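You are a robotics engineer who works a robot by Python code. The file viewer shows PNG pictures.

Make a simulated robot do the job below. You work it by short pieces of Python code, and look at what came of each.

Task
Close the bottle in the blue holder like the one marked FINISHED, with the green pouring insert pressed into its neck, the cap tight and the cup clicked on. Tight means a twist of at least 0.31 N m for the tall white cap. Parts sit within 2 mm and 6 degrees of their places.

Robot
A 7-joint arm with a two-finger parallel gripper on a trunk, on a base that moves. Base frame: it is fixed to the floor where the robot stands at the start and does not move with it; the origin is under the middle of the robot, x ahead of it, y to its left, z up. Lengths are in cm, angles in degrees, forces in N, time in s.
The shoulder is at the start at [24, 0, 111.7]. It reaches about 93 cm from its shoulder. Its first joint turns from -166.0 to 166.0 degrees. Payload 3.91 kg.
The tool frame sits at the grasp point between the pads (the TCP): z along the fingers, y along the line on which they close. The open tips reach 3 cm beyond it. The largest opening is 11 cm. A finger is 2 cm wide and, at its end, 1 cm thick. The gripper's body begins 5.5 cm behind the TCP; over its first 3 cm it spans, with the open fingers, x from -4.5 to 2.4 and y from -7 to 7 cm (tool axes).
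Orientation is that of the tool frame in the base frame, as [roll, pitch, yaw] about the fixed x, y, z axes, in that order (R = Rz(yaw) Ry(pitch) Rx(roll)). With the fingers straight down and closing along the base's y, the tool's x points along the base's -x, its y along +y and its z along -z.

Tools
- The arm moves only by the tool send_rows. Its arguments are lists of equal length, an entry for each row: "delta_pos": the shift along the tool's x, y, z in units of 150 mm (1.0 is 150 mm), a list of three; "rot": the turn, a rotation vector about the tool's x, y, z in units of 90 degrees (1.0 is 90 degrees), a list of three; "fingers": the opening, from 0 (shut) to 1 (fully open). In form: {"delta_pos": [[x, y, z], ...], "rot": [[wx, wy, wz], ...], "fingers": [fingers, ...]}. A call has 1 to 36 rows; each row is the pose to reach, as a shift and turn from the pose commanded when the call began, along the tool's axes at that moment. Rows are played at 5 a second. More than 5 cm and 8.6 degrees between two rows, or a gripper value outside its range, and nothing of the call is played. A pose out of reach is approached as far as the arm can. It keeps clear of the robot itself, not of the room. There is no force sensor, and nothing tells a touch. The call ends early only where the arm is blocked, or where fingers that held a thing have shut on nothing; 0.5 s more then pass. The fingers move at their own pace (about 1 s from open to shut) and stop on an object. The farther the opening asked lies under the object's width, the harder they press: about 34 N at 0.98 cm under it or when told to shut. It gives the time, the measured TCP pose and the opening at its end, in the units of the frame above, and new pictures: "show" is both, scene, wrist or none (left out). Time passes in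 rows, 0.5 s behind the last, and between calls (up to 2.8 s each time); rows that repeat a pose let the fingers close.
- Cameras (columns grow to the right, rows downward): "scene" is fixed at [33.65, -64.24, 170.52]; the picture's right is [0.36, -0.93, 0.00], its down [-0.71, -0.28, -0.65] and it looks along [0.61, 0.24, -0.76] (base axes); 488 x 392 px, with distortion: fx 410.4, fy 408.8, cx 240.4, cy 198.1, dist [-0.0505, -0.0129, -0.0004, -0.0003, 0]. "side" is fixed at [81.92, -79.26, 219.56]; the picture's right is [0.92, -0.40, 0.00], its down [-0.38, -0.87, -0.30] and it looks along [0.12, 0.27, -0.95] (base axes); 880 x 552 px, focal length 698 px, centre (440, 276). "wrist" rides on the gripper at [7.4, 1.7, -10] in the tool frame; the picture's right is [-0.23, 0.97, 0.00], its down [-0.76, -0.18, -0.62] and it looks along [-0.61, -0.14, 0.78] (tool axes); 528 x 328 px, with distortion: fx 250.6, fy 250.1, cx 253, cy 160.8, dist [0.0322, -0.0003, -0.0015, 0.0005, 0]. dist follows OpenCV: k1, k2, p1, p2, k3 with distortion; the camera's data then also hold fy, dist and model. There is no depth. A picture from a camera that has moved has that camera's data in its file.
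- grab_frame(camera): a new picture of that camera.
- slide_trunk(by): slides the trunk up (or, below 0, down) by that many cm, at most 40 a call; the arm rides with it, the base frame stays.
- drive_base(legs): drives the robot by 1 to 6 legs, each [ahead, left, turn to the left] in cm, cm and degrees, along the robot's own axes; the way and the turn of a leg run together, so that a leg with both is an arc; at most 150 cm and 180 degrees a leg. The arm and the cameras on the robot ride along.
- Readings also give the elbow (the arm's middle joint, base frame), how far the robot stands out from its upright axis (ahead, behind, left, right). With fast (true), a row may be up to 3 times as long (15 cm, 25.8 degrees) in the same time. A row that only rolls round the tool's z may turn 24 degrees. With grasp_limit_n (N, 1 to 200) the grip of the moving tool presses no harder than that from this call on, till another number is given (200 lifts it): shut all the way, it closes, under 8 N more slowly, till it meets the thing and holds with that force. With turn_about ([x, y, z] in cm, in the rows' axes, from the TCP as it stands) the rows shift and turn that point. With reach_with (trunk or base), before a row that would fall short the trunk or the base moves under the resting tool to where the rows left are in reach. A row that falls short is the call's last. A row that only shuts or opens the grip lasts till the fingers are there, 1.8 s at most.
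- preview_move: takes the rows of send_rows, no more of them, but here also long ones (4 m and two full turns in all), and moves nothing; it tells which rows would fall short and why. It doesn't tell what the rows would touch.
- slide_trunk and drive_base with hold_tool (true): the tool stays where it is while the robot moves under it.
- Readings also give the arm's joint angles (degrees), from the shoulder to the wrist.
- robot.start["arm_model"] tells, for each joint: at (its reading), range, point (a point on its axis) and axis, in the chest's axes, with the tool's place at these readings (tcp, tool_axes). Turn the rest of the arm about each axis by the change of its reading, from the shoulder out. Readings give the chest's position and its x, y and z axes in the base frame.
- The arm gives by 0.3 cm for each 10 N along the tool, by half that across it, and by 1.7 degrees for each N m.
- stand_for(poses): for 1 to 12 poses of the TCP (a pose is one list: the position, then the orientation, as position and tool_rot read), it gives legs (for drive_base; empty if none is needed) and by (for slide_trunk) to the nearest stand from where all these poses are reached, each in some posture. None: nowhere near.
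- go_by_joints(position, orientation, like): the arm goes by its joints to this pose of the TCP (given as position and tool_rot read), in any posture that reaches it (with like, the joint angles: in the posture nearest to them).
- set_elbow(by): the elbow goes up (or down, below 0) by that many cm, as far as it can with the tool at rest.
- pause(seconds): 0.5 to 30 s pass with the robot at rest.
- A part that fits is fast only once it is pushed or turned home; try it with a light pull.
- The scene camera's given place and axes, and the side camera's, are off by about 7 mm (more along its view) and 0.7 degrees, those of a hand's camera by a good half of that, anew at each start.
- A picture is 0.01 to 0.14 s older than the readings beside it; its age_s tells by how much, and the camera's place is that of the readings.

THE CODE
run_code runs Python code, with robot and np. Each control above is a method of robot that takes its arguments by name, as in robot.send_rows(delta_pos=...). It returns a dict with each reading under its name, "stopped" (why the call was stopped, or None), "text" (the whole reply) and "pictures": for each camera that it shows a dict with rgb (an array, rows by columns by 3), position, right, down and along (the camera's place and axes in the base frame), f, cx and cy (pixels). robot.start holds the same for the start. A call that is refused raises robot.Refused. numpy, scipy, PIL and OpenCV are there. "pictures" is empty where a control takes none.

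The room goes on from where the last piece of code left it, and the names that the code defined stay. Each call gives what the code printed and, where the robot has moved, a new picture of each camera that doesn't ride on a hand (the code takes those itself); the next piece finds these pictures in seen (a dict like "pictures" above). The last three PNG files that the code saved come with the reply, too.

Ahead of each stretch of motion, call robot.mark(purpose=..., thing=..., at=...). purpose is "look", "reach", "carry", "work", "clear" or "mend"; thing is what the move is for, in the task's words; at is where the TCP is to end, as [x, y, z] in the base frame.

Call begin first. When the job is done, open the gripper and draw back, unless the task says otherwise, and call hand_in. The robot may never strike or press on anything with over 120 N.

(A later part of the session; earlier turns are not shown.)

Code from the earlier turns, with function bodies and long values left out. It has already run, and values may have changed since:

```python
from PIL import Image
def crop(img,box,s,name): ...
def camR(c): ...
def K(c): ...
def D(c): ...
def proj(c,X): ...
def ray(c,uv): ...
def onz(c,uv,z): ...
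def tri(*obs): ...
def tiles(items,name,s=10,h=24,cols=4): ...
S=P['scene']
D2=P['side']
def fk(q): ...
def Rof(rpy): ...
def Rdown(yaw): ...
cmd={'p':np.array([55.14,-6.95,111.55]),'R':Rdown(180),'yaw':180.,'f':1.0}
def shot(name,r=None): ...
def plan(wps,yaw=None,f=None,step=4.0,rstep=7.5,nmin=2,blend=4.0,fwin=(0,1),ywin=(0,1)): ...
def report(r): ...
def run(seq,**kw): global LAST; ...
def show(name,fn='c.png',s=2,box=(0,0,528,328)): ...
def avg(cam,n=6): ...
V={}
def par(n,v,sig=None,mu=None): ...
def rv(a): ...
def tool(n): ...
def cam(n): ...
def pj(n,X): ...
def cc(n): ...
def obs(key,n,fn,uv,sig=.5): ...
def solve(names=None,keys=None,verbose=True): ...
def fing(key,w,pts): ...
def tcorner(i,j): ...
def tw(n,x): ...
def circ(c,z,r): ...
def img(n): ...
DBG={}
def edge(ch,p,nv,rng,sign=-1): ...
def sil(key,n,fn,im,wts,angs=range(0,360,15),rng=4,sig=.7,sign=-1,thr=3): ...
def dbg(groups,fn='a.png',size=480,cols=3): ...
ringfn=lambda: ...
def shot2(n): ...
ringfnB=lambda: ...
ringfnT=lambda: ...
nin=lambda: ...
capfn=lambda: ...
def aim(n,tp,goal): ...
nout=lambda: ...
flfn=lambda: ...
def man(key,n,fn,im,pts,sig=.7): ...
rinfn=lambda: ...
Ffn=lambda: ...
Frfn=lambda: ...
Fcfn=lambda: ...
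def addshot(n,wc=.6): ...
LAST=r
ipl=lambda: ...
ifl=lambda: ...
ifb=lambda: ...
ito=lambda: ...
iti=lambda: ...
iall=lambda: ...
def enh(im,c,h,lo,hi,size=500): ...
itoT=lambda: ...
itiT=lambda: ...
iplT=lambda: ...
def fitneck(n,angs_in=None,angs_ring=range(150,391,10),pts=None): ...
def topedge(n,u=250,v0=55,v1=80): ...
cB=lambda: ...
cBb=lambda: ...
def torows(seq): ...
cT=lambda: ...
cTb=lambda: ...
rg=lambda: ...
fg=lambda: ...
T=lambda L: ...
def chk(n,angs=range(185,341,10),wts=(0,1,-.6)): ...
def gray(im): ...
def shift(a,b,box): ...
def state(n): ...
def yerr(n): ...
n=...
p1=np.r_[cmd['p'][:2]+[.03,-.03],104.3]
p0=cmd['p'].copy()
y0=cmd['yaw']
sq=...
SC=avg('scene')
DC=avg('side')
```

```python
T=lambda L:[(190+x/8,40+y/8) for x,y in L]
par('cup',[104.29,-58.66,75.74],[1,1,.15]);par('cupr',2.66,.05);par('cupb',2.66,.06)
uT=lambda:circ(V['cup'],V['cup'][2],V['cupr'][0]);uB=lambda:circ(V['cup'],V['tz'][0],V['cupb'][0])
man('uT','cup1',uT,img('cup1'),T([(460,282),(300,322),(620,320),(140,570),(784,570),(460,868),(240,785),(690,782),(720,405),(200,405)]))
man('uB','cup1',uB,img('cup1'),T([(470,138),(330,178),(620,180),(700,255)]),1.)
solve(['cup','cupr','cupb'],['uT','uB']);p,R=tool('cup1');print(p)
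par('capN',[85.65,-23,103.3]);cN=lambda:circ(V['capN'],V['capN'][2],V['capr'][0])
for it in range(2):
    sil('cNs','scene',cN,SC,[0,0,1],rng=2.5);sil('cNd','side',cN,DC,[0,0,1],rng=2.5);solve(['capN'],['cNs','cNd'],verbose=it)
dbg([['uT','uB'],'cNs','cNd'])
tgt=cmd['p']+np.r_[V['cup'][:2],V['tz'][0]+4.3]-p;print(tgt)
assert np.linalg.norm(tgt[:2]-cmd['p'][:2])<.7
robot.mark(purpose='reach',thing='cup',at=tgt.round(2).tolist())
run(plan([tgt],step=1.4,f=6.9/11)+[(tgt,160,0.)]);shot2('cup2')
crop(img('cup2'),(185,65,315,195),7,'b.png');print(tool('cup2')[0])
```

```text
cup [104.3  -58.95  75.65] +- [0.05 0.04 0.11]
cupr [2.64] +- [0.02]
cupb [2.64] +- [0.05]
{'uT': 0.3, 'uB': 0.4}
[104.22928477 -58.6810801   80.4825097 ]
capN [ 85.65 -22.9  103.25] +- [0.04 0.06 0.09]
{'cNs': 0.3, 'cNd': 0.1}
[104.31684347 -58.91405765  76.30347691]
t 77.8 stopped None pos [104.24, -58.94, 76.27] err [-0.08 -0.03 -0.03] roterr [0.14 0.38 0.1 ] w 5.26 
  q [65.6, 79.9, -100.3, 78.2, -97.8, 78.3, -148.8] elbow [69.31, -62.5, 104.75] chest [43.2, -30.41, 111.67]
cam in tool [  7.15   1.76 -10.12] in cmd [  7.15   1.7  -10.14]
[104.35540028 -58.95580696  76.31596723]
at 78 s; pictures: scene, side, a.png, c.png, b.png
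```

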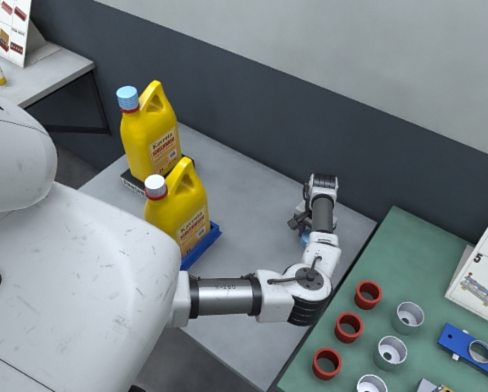

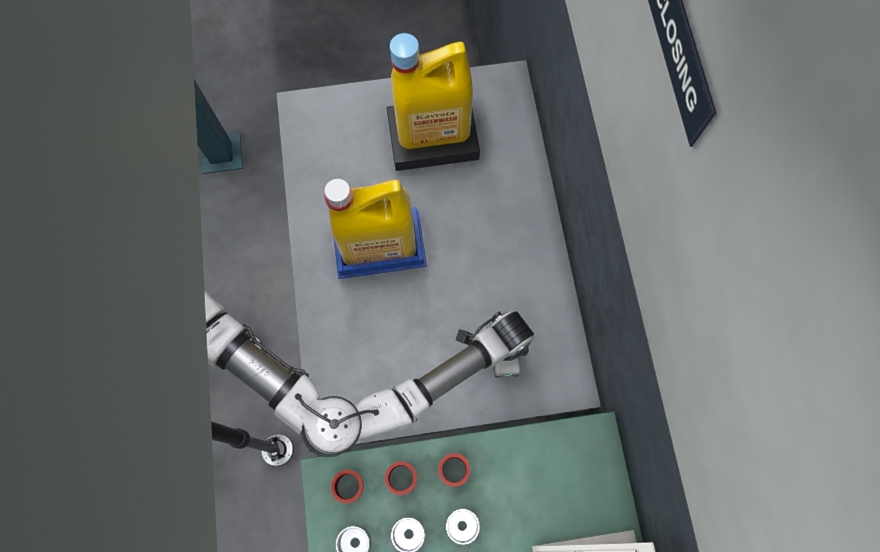

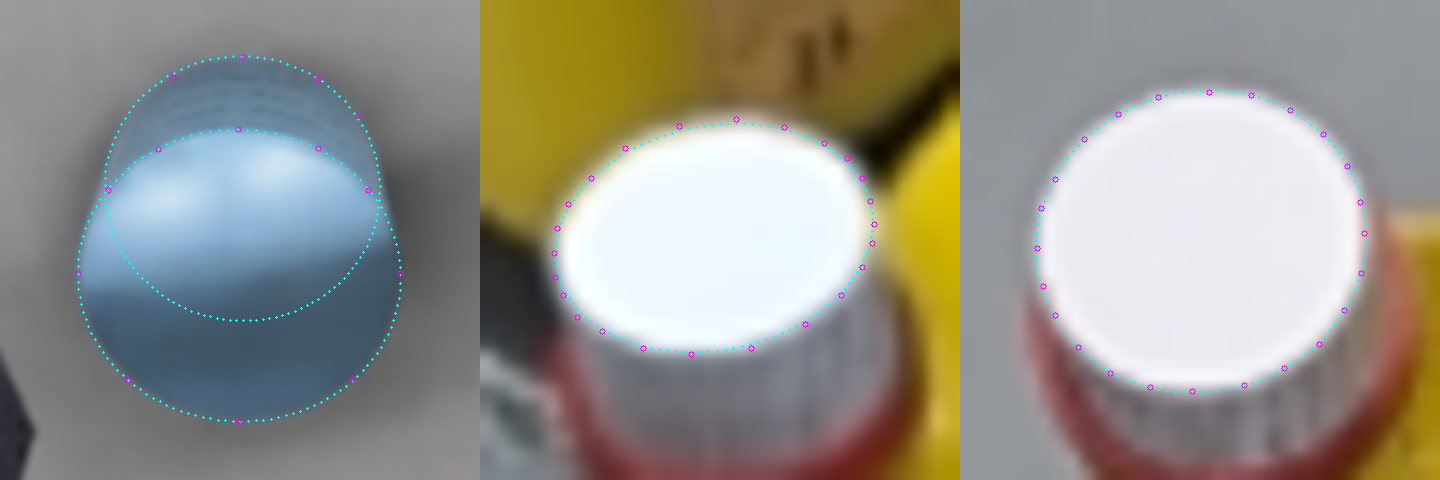

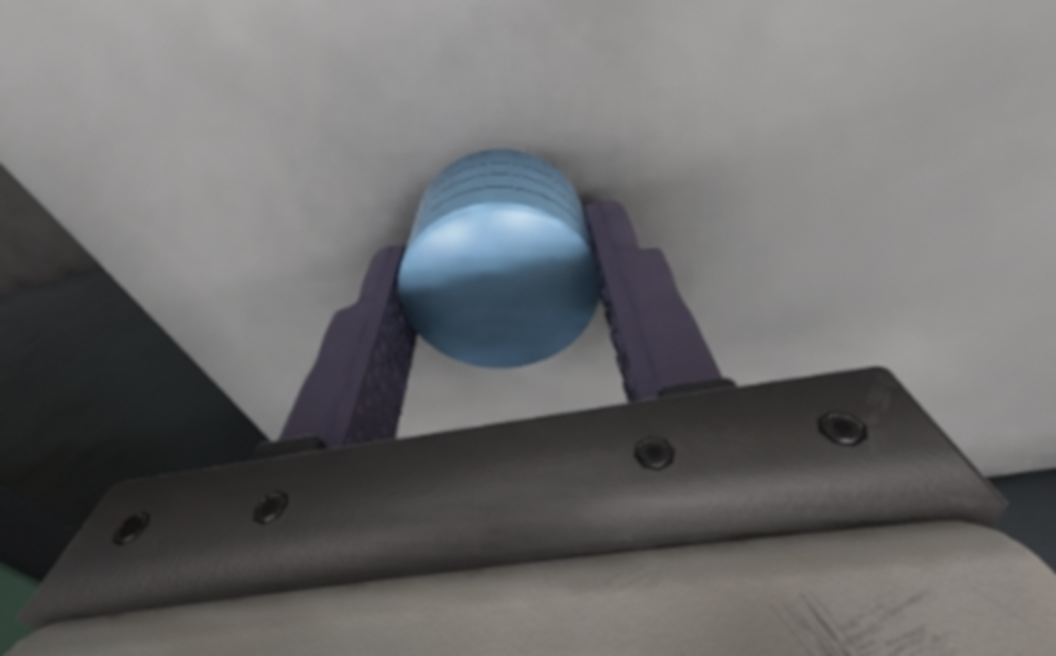

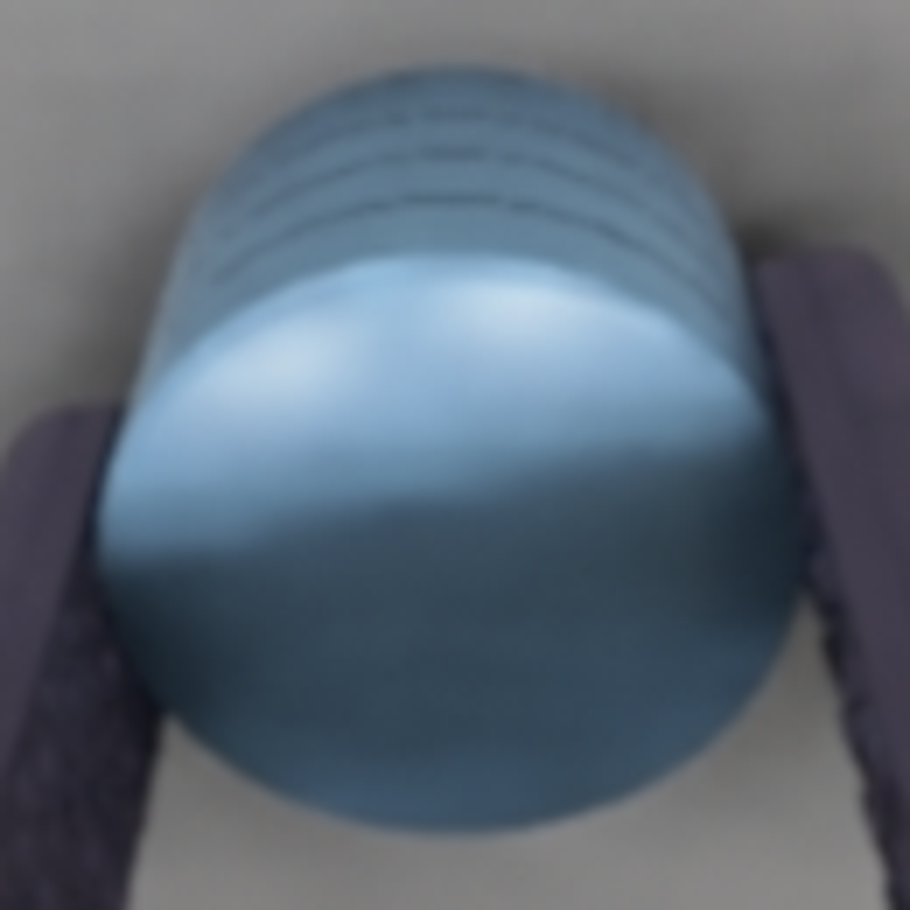

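```python
T=lambda L:[(185+x/7,65+y/7) for x,y in L]
par('cupT',[0,0,.66],[1,1,.1]);par('cupH',3.66,.08);par('cupr',2.635,.02)
vT=lambda:circ(V['cupT'],V['cupT'][2],V['cupr'][0]);vB=lambda:circ(V['cupT'],V['cupT'][2]+V['cupH'][0],V['cupr'][0])
man('vT','tool',vT,img('cup2'),T([(450,252),(290,283),(610,285),(160,385),(750,395),(97,540),(165,712),(290,803),(455,837),(660,783),(795,615)]))
man('vB','tool',vB,img('cup2'),T([(455,63),(320,100),(600,103),(690,180),(225,180)]),1.)
solve(['cupT','cupH','cupr'],['vT','vB']);cb=V['cupT']+[0,0,V['cupH'][0]]
robot.mark(purpose='carry',thing='cup',at=[85.65,-22.95,105.3])
sq=plan([[104.2,-58.7,95],[98,-48,113.5],[85.65,-22.85,113.5],[85.65,-22.85,110.5]],yaw=164,blend=12)
print(len(sq),robot.preview_move(**torows(sq))['text'])
run(sq);shot2('cup3')
crop(img('cup3'),(195,30,310,160),7,'b.png');d=chk('cup3',range(180,361,10),(0,1,0));print(d,tool('cup3')[0])
SS=avg('scene');DBG['x1']=('scene',lambda:tw('cup3',vB()),SS,[]);DBG['x2']=('scene',rg,SS,[])
dbg(['rk',['x1','x2']],size=600)
```

```text
cupT [ 0.06 -0.01  0.74] +- [0.05 0.02 0.07]
cupH [3.57] +- [0.08]
cupr [2.63] +- [0.02]
{'vT': 0.5, 'vB': 0.9}
23 every row is in reach
t 82.9 stopped None pos [85.6, -22.91, 110.49] err [-0.05 -0.06 -0.01] roterr [ 0.12  0.07 -0.  ] w 5.26 
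  q [54.4, 112.0, -66.5, 126.9, -58.3, 94.0, -88.7] elbow [74.01, -56.84, 126.54] chest [43.21, -30.41, 111.71]
cam in tool [  7.29   1.67 -10.06] in cmd [  7.31   1.58 -10.07]
neck [ 85.65 -22.94] rms 1.0 part [ 85.55 -22.95 106.19]
[0.10248631 0.010656  ] [ 85.61436341 -22.9588512  110.50259676]
at 83 s; pictures: scene, side, c.png, b.png, a.png
```

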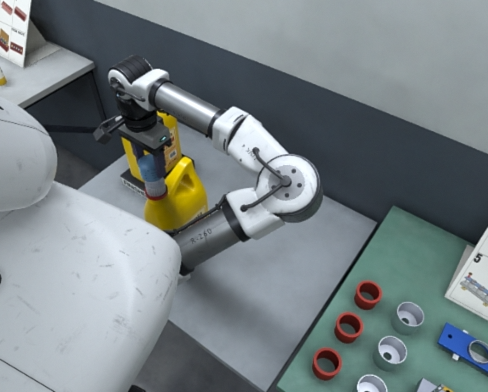

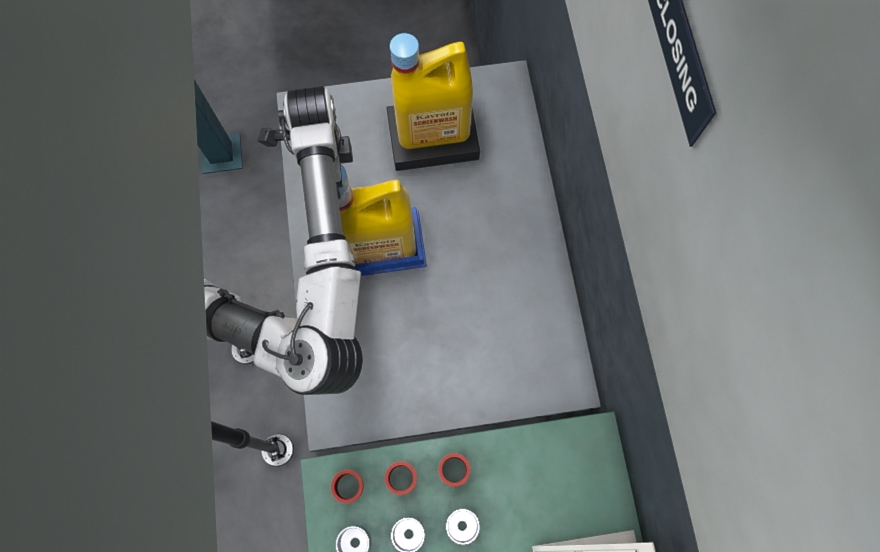

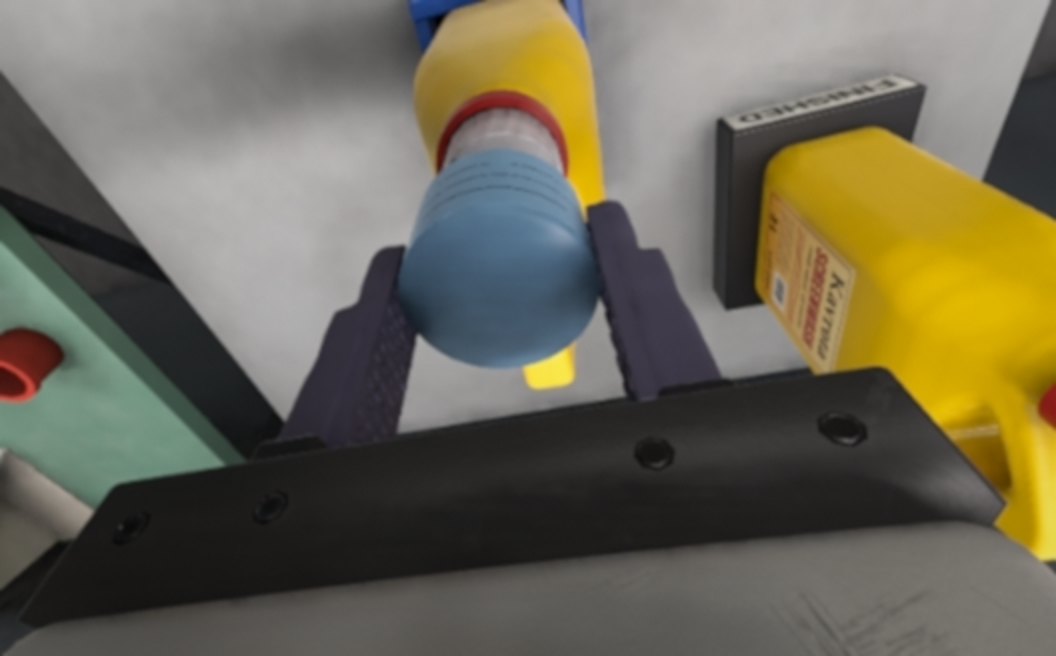

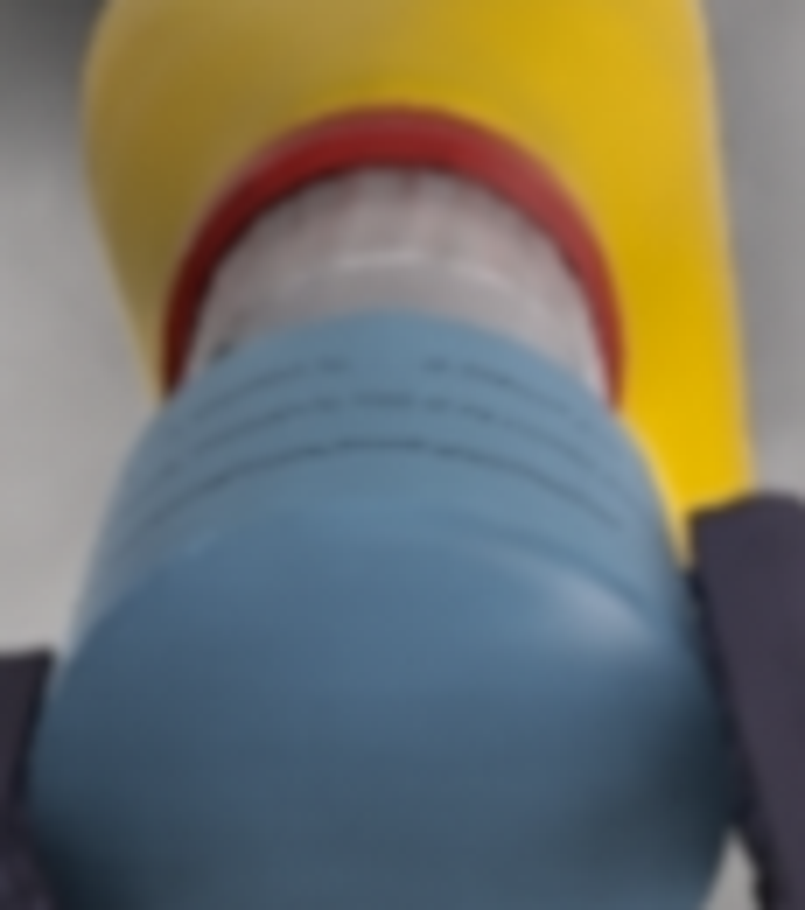

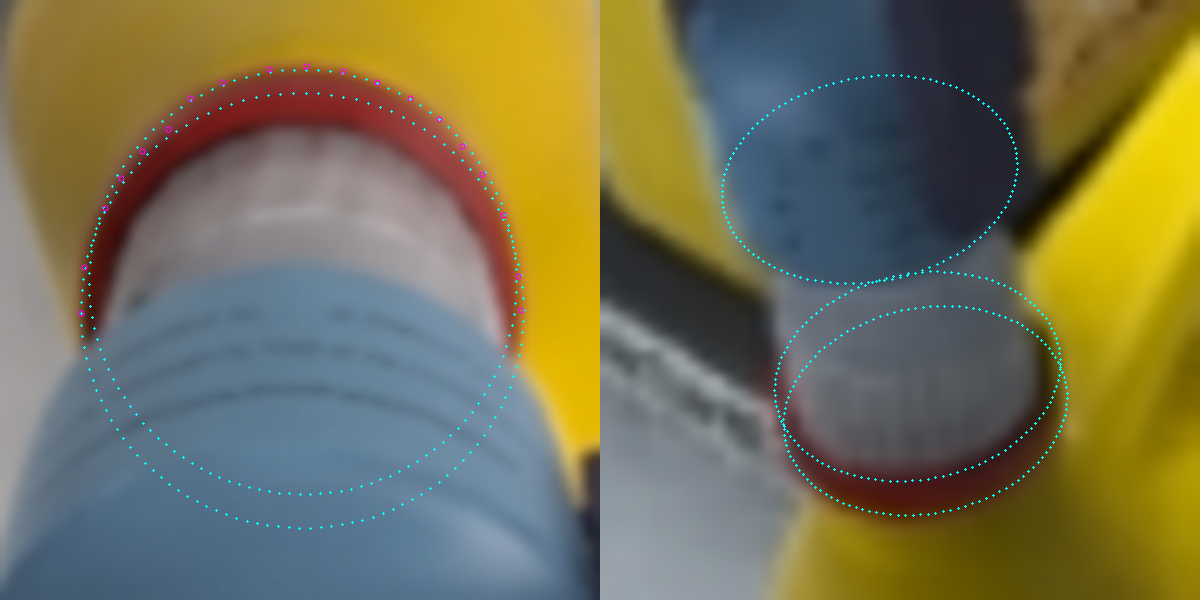

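```python
p0=cmd['p'].copy()+[.08,.03,0]
run([(np.r_[p0[:2],z],164,0) for z in(109.8,108.7,107.8,107.2,106.8)]);shot2('cup4')
crop(img('cup4'),(195,45,310,175),7,'b.png');print(chk('cup4',range(200,341,10),(0,1,0)),tool('cup4')[0])
```

```text
t 84.2 stopped None pos [85.82, -22.82, 106.84] err [0.09 0.   0.04] roterr [-0.04  0.22 -0.2 ] w 5.26 
  q [53.9, 109.9, -71.2, 129.7, -62.8, 90.9, -87.5] elbow [74.19, -57.25, 125.1] chest [43.21, -30.41, 111.71]
cam in tool [ 7.27  1.65 -9.95] in cmd [  7.14   1.72 -10.01]
neck [ 85.74 -22.88] rms 1.9 part [ 85.8  -22.86 102.47]
[-0.05854666 -0.02250871] [ 85.86620913 -22.86014204 106.78728558]
at 84 s; pictures: scene, side, c.png, b.png
```

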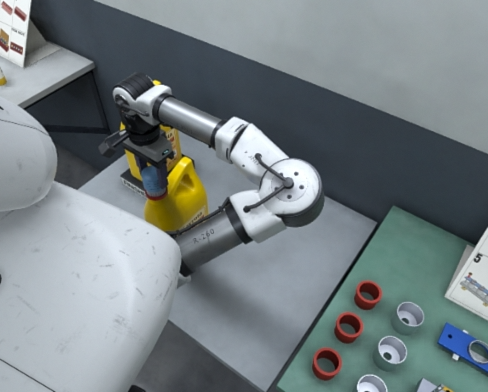

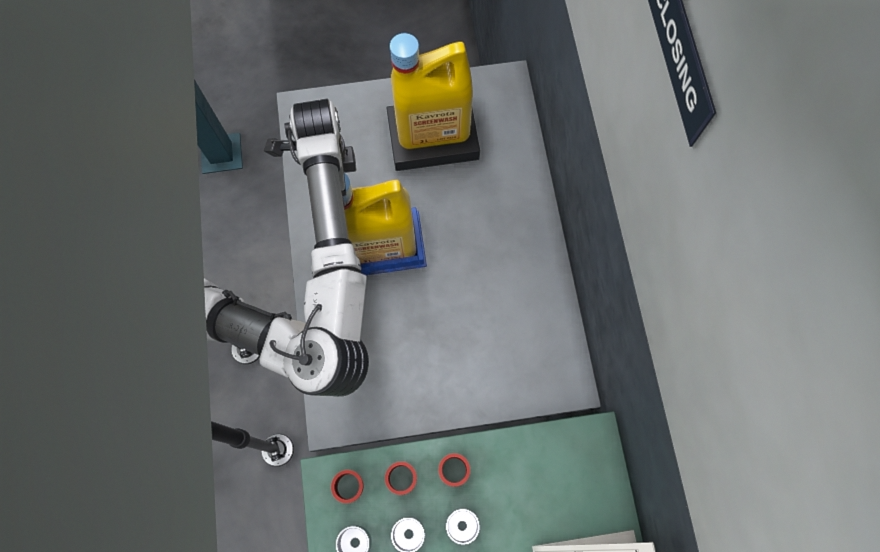

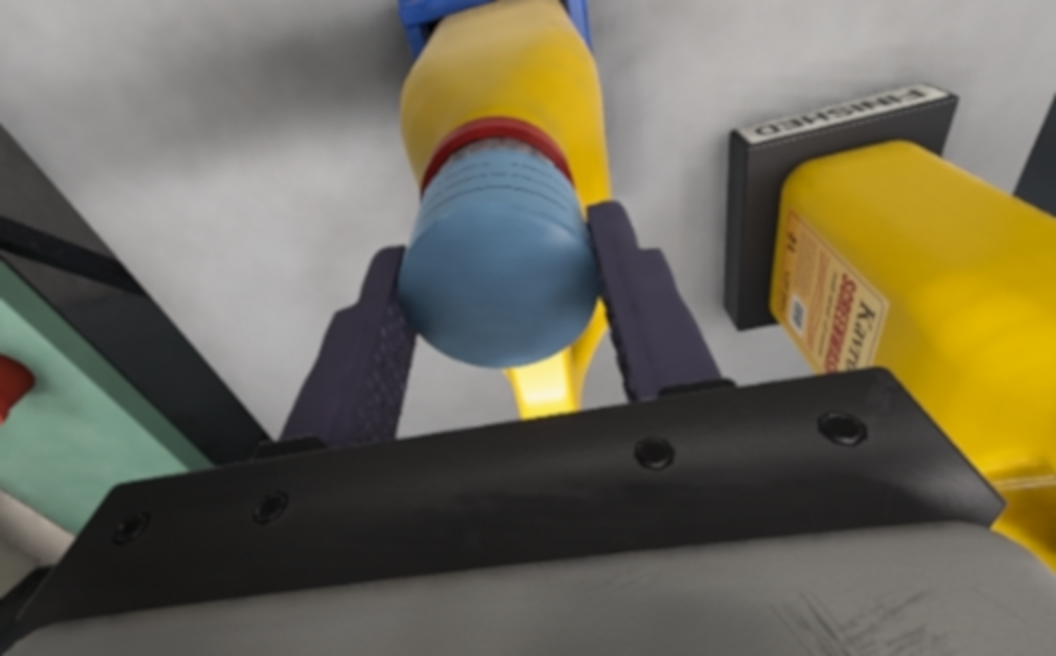

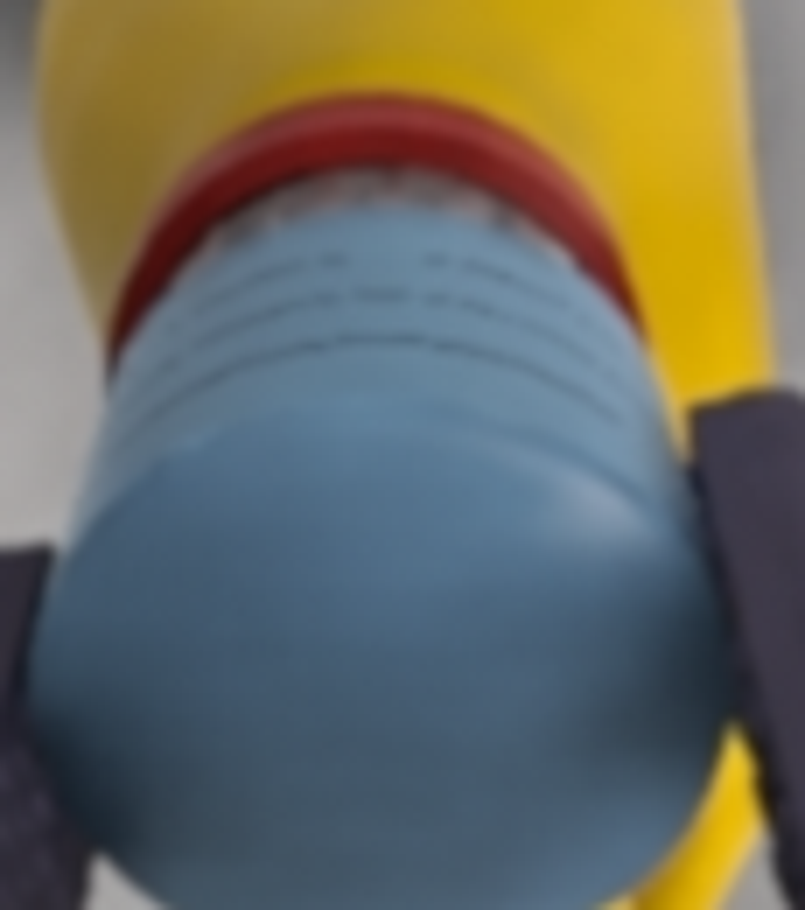

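```python
robot.mark(purpose='work',thing='cup',at=[85.7,-22.9,105.4])
p0=cmd['p'].copy()+[-.05,-.04,0]
run([(np.r_[p0[:2],z],164,0) for z in(106.35,105.85,105.35,104.9,104.6)]);shot2('cup5')
crop(img('cup5'),(195,45,310,175),7,'b.png');print(chk('cup5',range(220,321,10),(0,1,0)),tool('cup5')[0])
print('slip',shift(img('cup4'),img('cup5'),(225,78,275,100)))
SS=avg('scene');tiles([(SS,(155,186)),(S['rgb'],(128,101))],'a.png',s=14,h=20,cols=2)
```

```text
t 85.4 stopped None pos [85.74, -22.93, 105.66] err [ 0.06 -0.07  1.06] roterr [ 0.1  -0.03 -0.1 ] w 5.26 
  q [53.8, 109.1, -72.9, 130.6, -64.5, 89.9, -87.2] elbow [74.64, -57.13, 124.46] chest [43.0, -30.46, 111.94]
cam in tool [ 7.23  1.71 -9.88] in cmd [  7.15   1.65 -10.94]
neck [ 85.72 -22.9 ] rms 2.5 part [ 85.75 -22.95 101.25]
[-0.02520695  0.04483257] [ 85.80492624 -22.95480187 105.5621067 ]
slip (array([-0.77,  0.2 ]), 0.9)
at 85 s; pictures: scene, side, c.png, b.png, a.png
```

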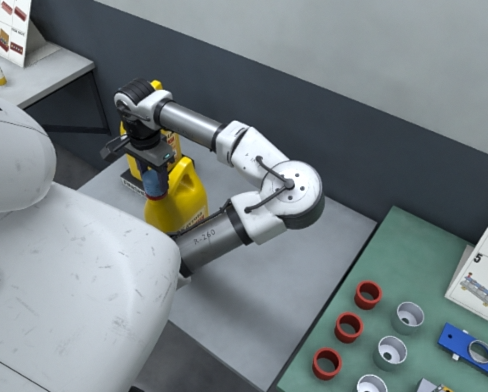

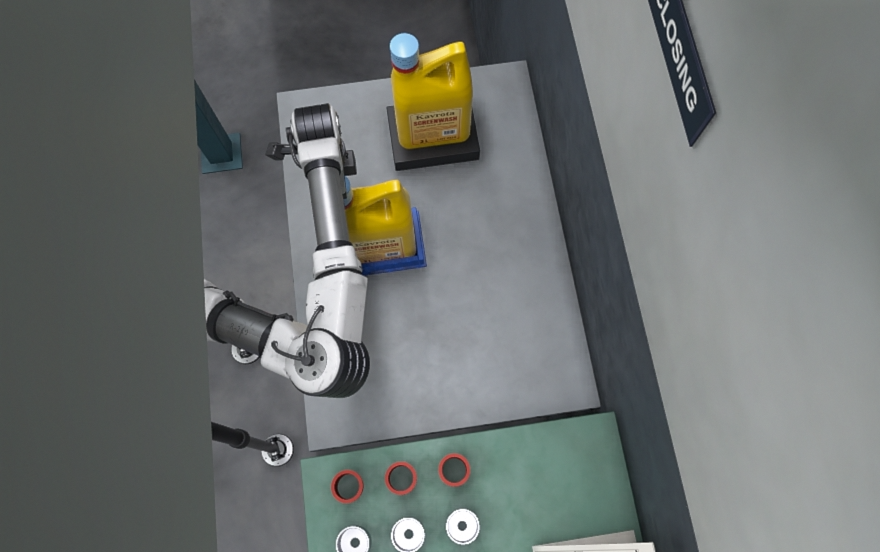

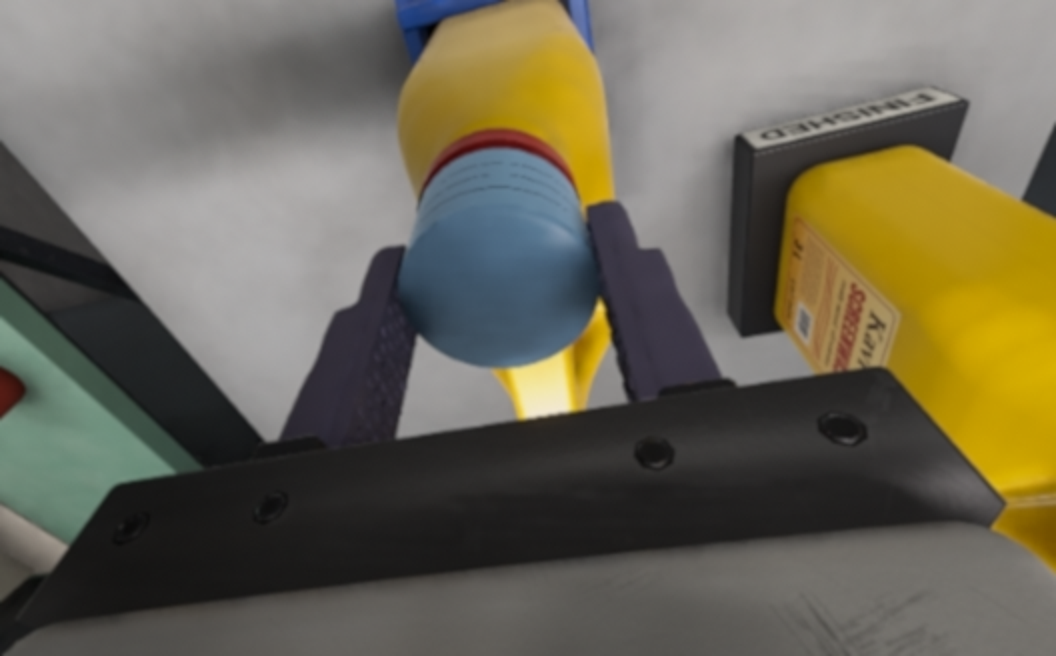

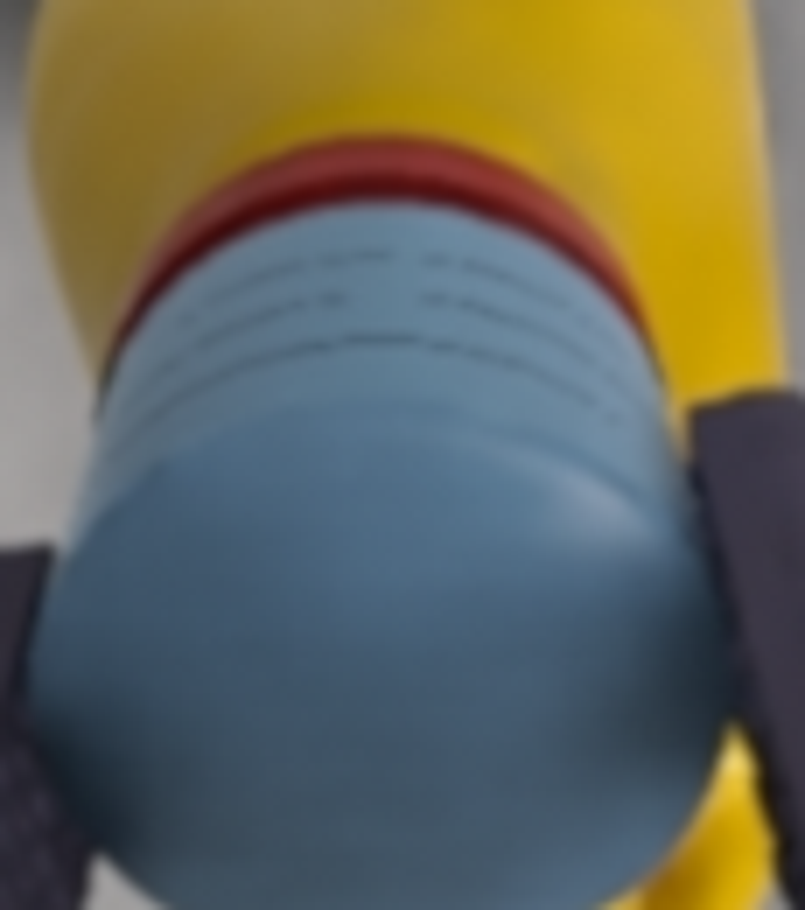

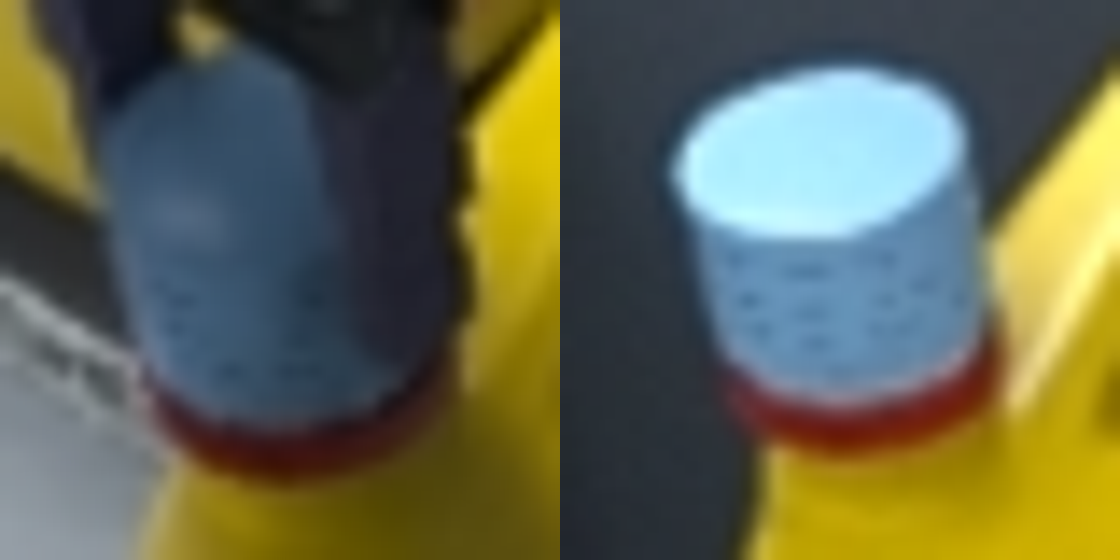

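```python
p0=cmd['p'].copy()
run([(np.r_[p0[:2],z],164,0) for z in(105.2,105.6,105.8)]);shot2('cup6')
print(tool('cup6')[0],'ring shift',shift(img('cup5'),img('cup6'),(222,58,280,72)),[(n,topedge(n,250,58,70)) for n in('cup5','cup6')])
tiles([(img('cup5'),(250,110)),(img('cup6'),(250,110))],'b.png',s=6,h=55,cols=2)
```

```text
t 86.3 stopped None pos [85.75, -22.95, 105.66] err [ 0.07 -0.09 -0.14] roterr [ 0.22  0.04 -0.1 ] w 5.26 
  q [54.2, 109.1, -72.4, 130.8, -64.2, 90.0, -87.2] elbow [74.29, -57.37, 124.47] chest [43.27, -30.35, 111.7]
cam in tool [ 7.25  1.72 -9.87] in cmd [ 7.13  1.63 -9.75]
[ 85.80929352 -22.9691176  105.56015964] ring shift (array([-0.08, -0.07]), 1.0) [('cup5', np.float64(64.25)), ('cup6', np.float64(64.125))]
at 86 s; pictures: scene, side, c.png, b.png
```

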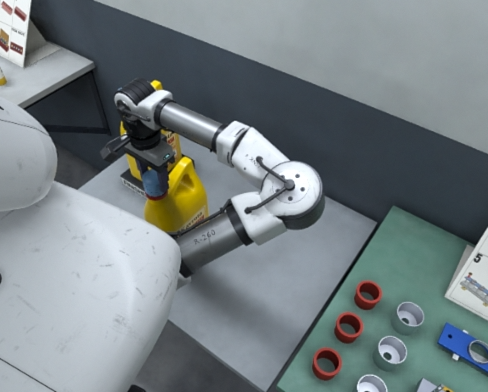

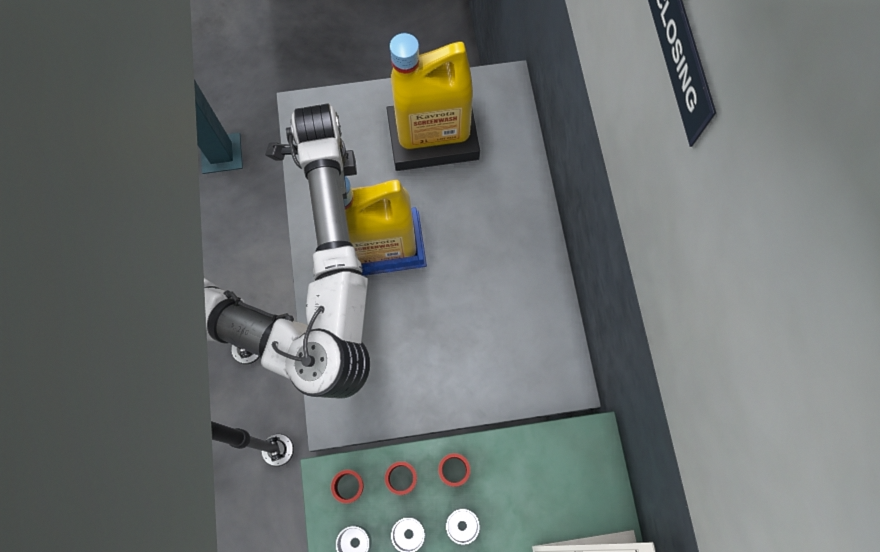

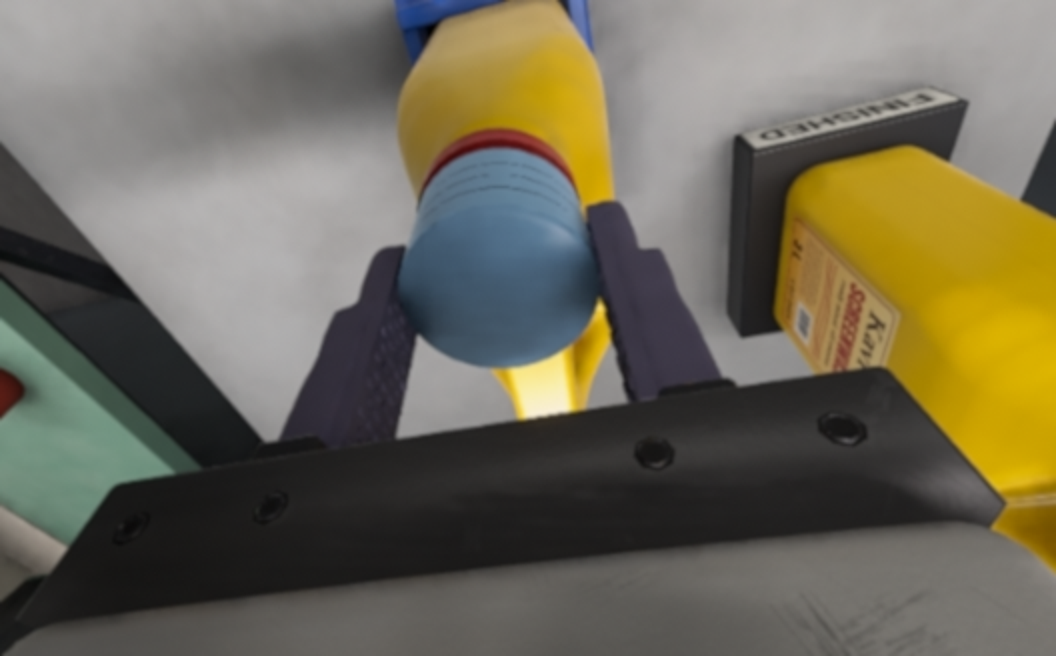

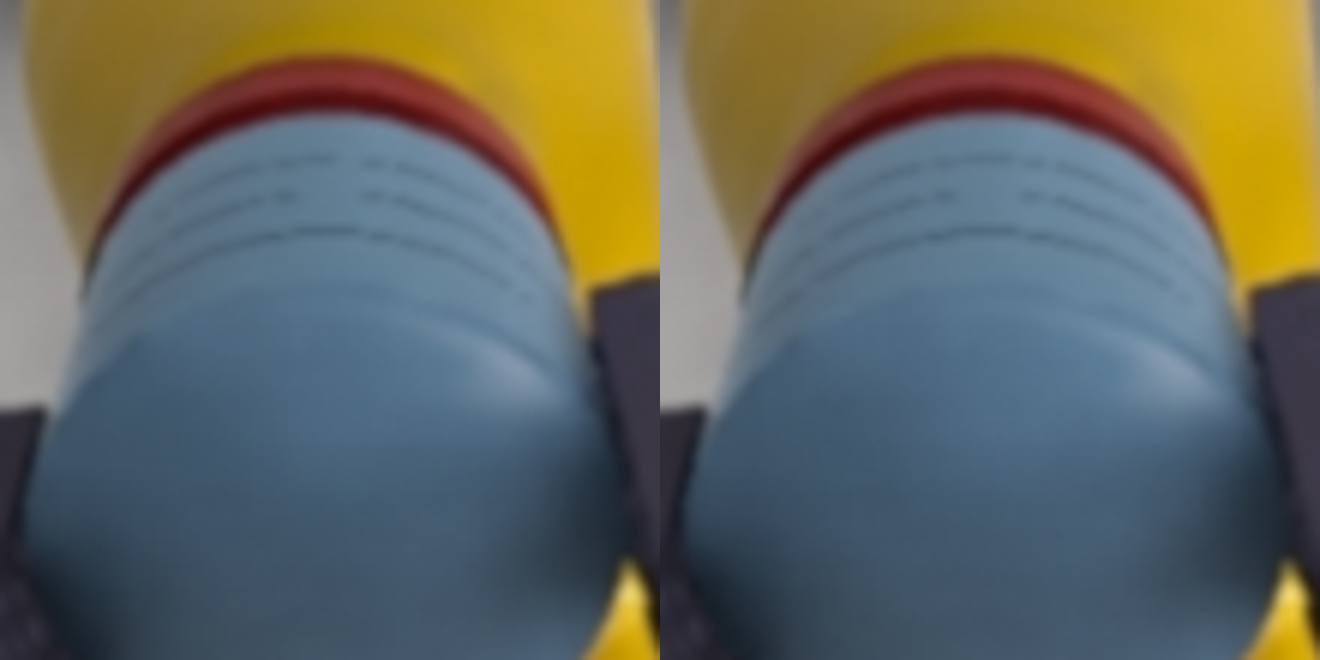

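```python
p0=cmd['p'].copy()
robot.mark(purpose='clear',thing='cup',at=[81,-44,118])
run([(p0,164,7.4/11)])
sq=plan([[p0[0],p0[1],117],[81,-44,118]],f=1.0,blend=6)
run(sq);shot2('end')
SE=avg('scene');DE=avg('side')
par('E',[85.65,-22.95,104.9]);eN=lambda:circ(V['E'],V['E'][2],V['Fr'][0])
for it in range(2):
    sil('Es','scene',eN,SE,[.3,.5,.2],rng=2.5);sil('Ed','side',eN,DE,[.3,.5,.2],rng=2.5);solve(['E'],['Es','Ed'],verbose=it)
print('cup top over ring underside: mine',V['E'][2]-99.84,'model',V['Fc'][2]-V['Frz'][0])
tiles([(SE,(155,185)),(SE,(128,101)),(DE,(339,193)),(DE,(405,53))],'a.png',s=8,h=24,cols=4)
d=np.abs(DE.astype(int)-D2['rgb']).clip(0,80)*3;Image.fromarray(d.astype(np.uint8)).save('b.png')
```

```text
t 87.0 stopped None pos [85.65, -23.12, 105.87] err [-0.03 -0.26  0.07] roterr [ 0.19 -0.06 -0.1 ] w 7.39 
  q [54.4, 109.1, -72.1, 130.8, -64.0, 90.2, -87.4] elbow [73.97, -57.74, 124.3] chest [43.15, -30.3, 111.82]
t 89.8 stopped None pos [81.07, -44.17, 117.96] err [ 0.07 -0.17 -0.04] roterr [0.11 0.38 0.2 ] w 10.93 
  q [89.5, 108.6, -53.0, 122.0, -52.5, 108.6, -121.9] elbow [54.86, -64.45, 125.37] chest [43.24, -30.39, 111.76]
cam in tool [  7.21   1.76 -10.12] in cmd [  7.03   1.59 -10.13]
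E [ 85.63 -22.92 104.89] +- [0.04 0.05 0.09]
{'Es': 0.2, 'Ed': 0.3}
cup top over ring underside: mine 5.046254836618388 model 5.023924930330452
at 90 s; pictures: scene, side, c.png, a.png, b.png
```

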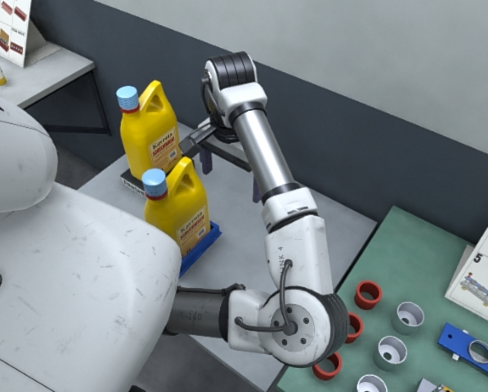

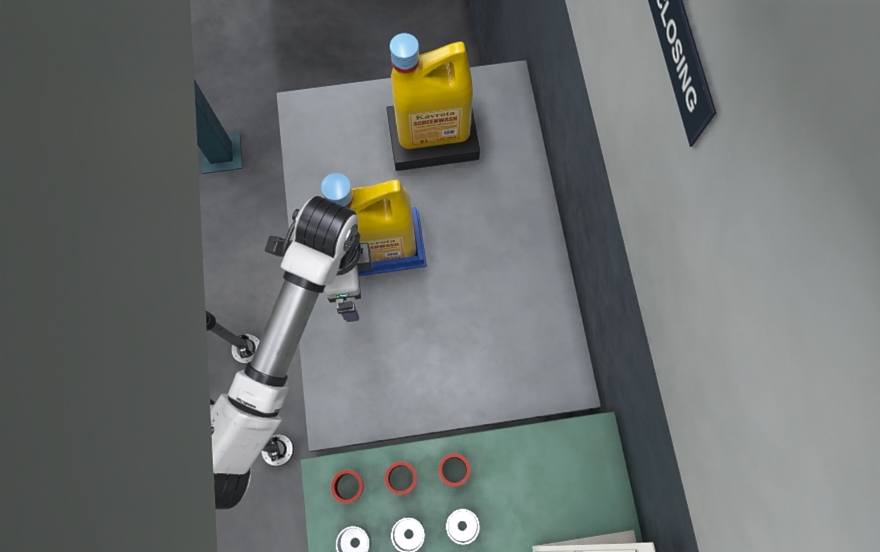

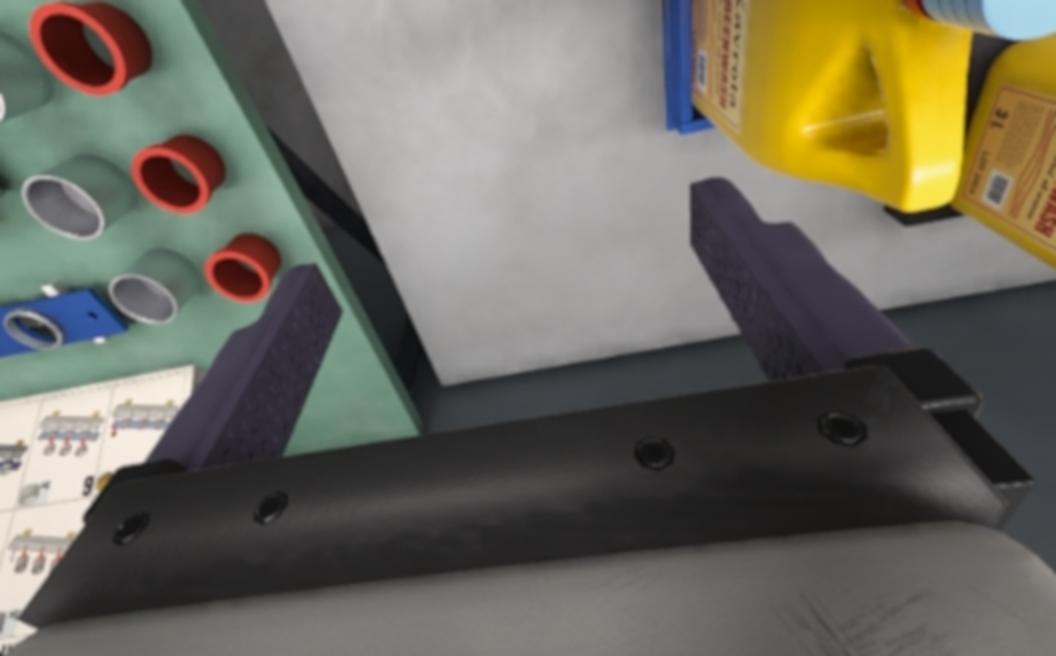

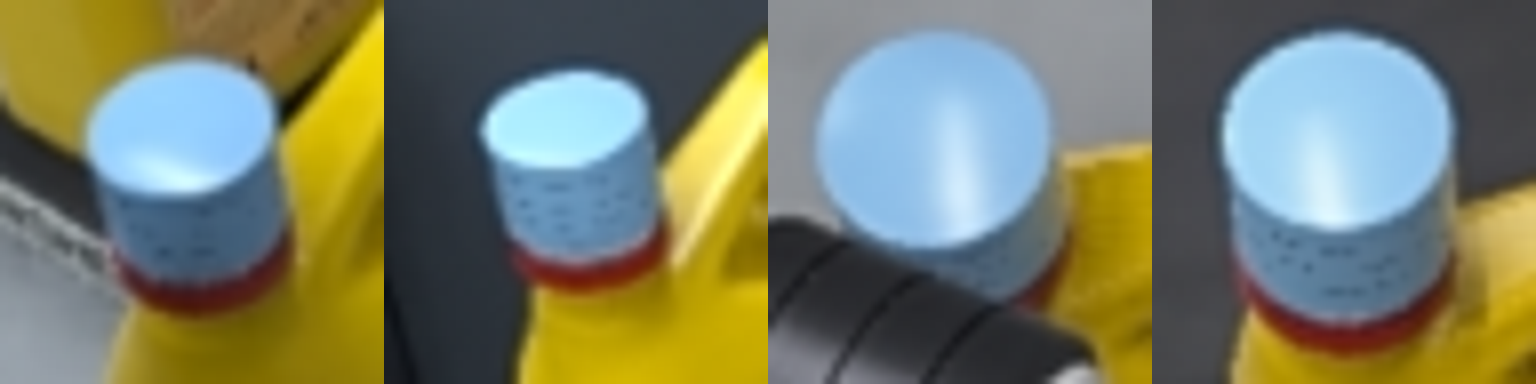

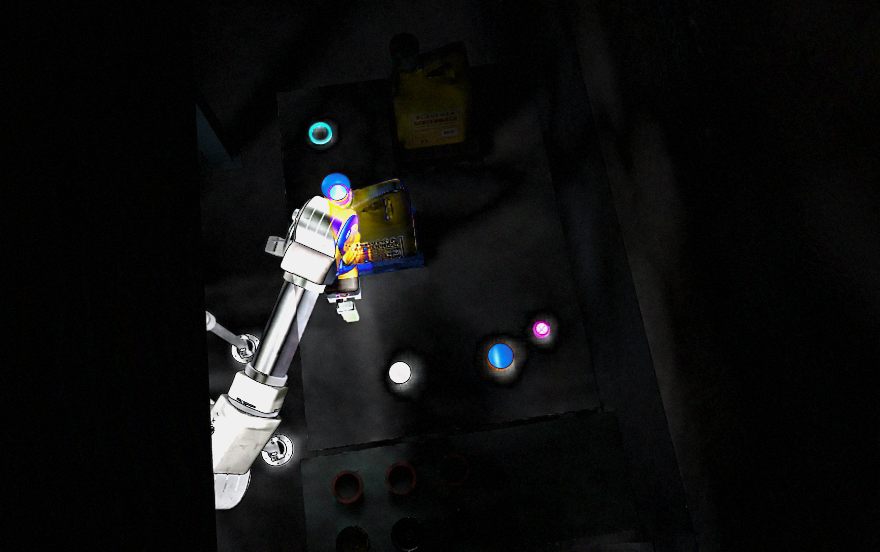

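Request:
hand_in()

```text
Handed in.
```

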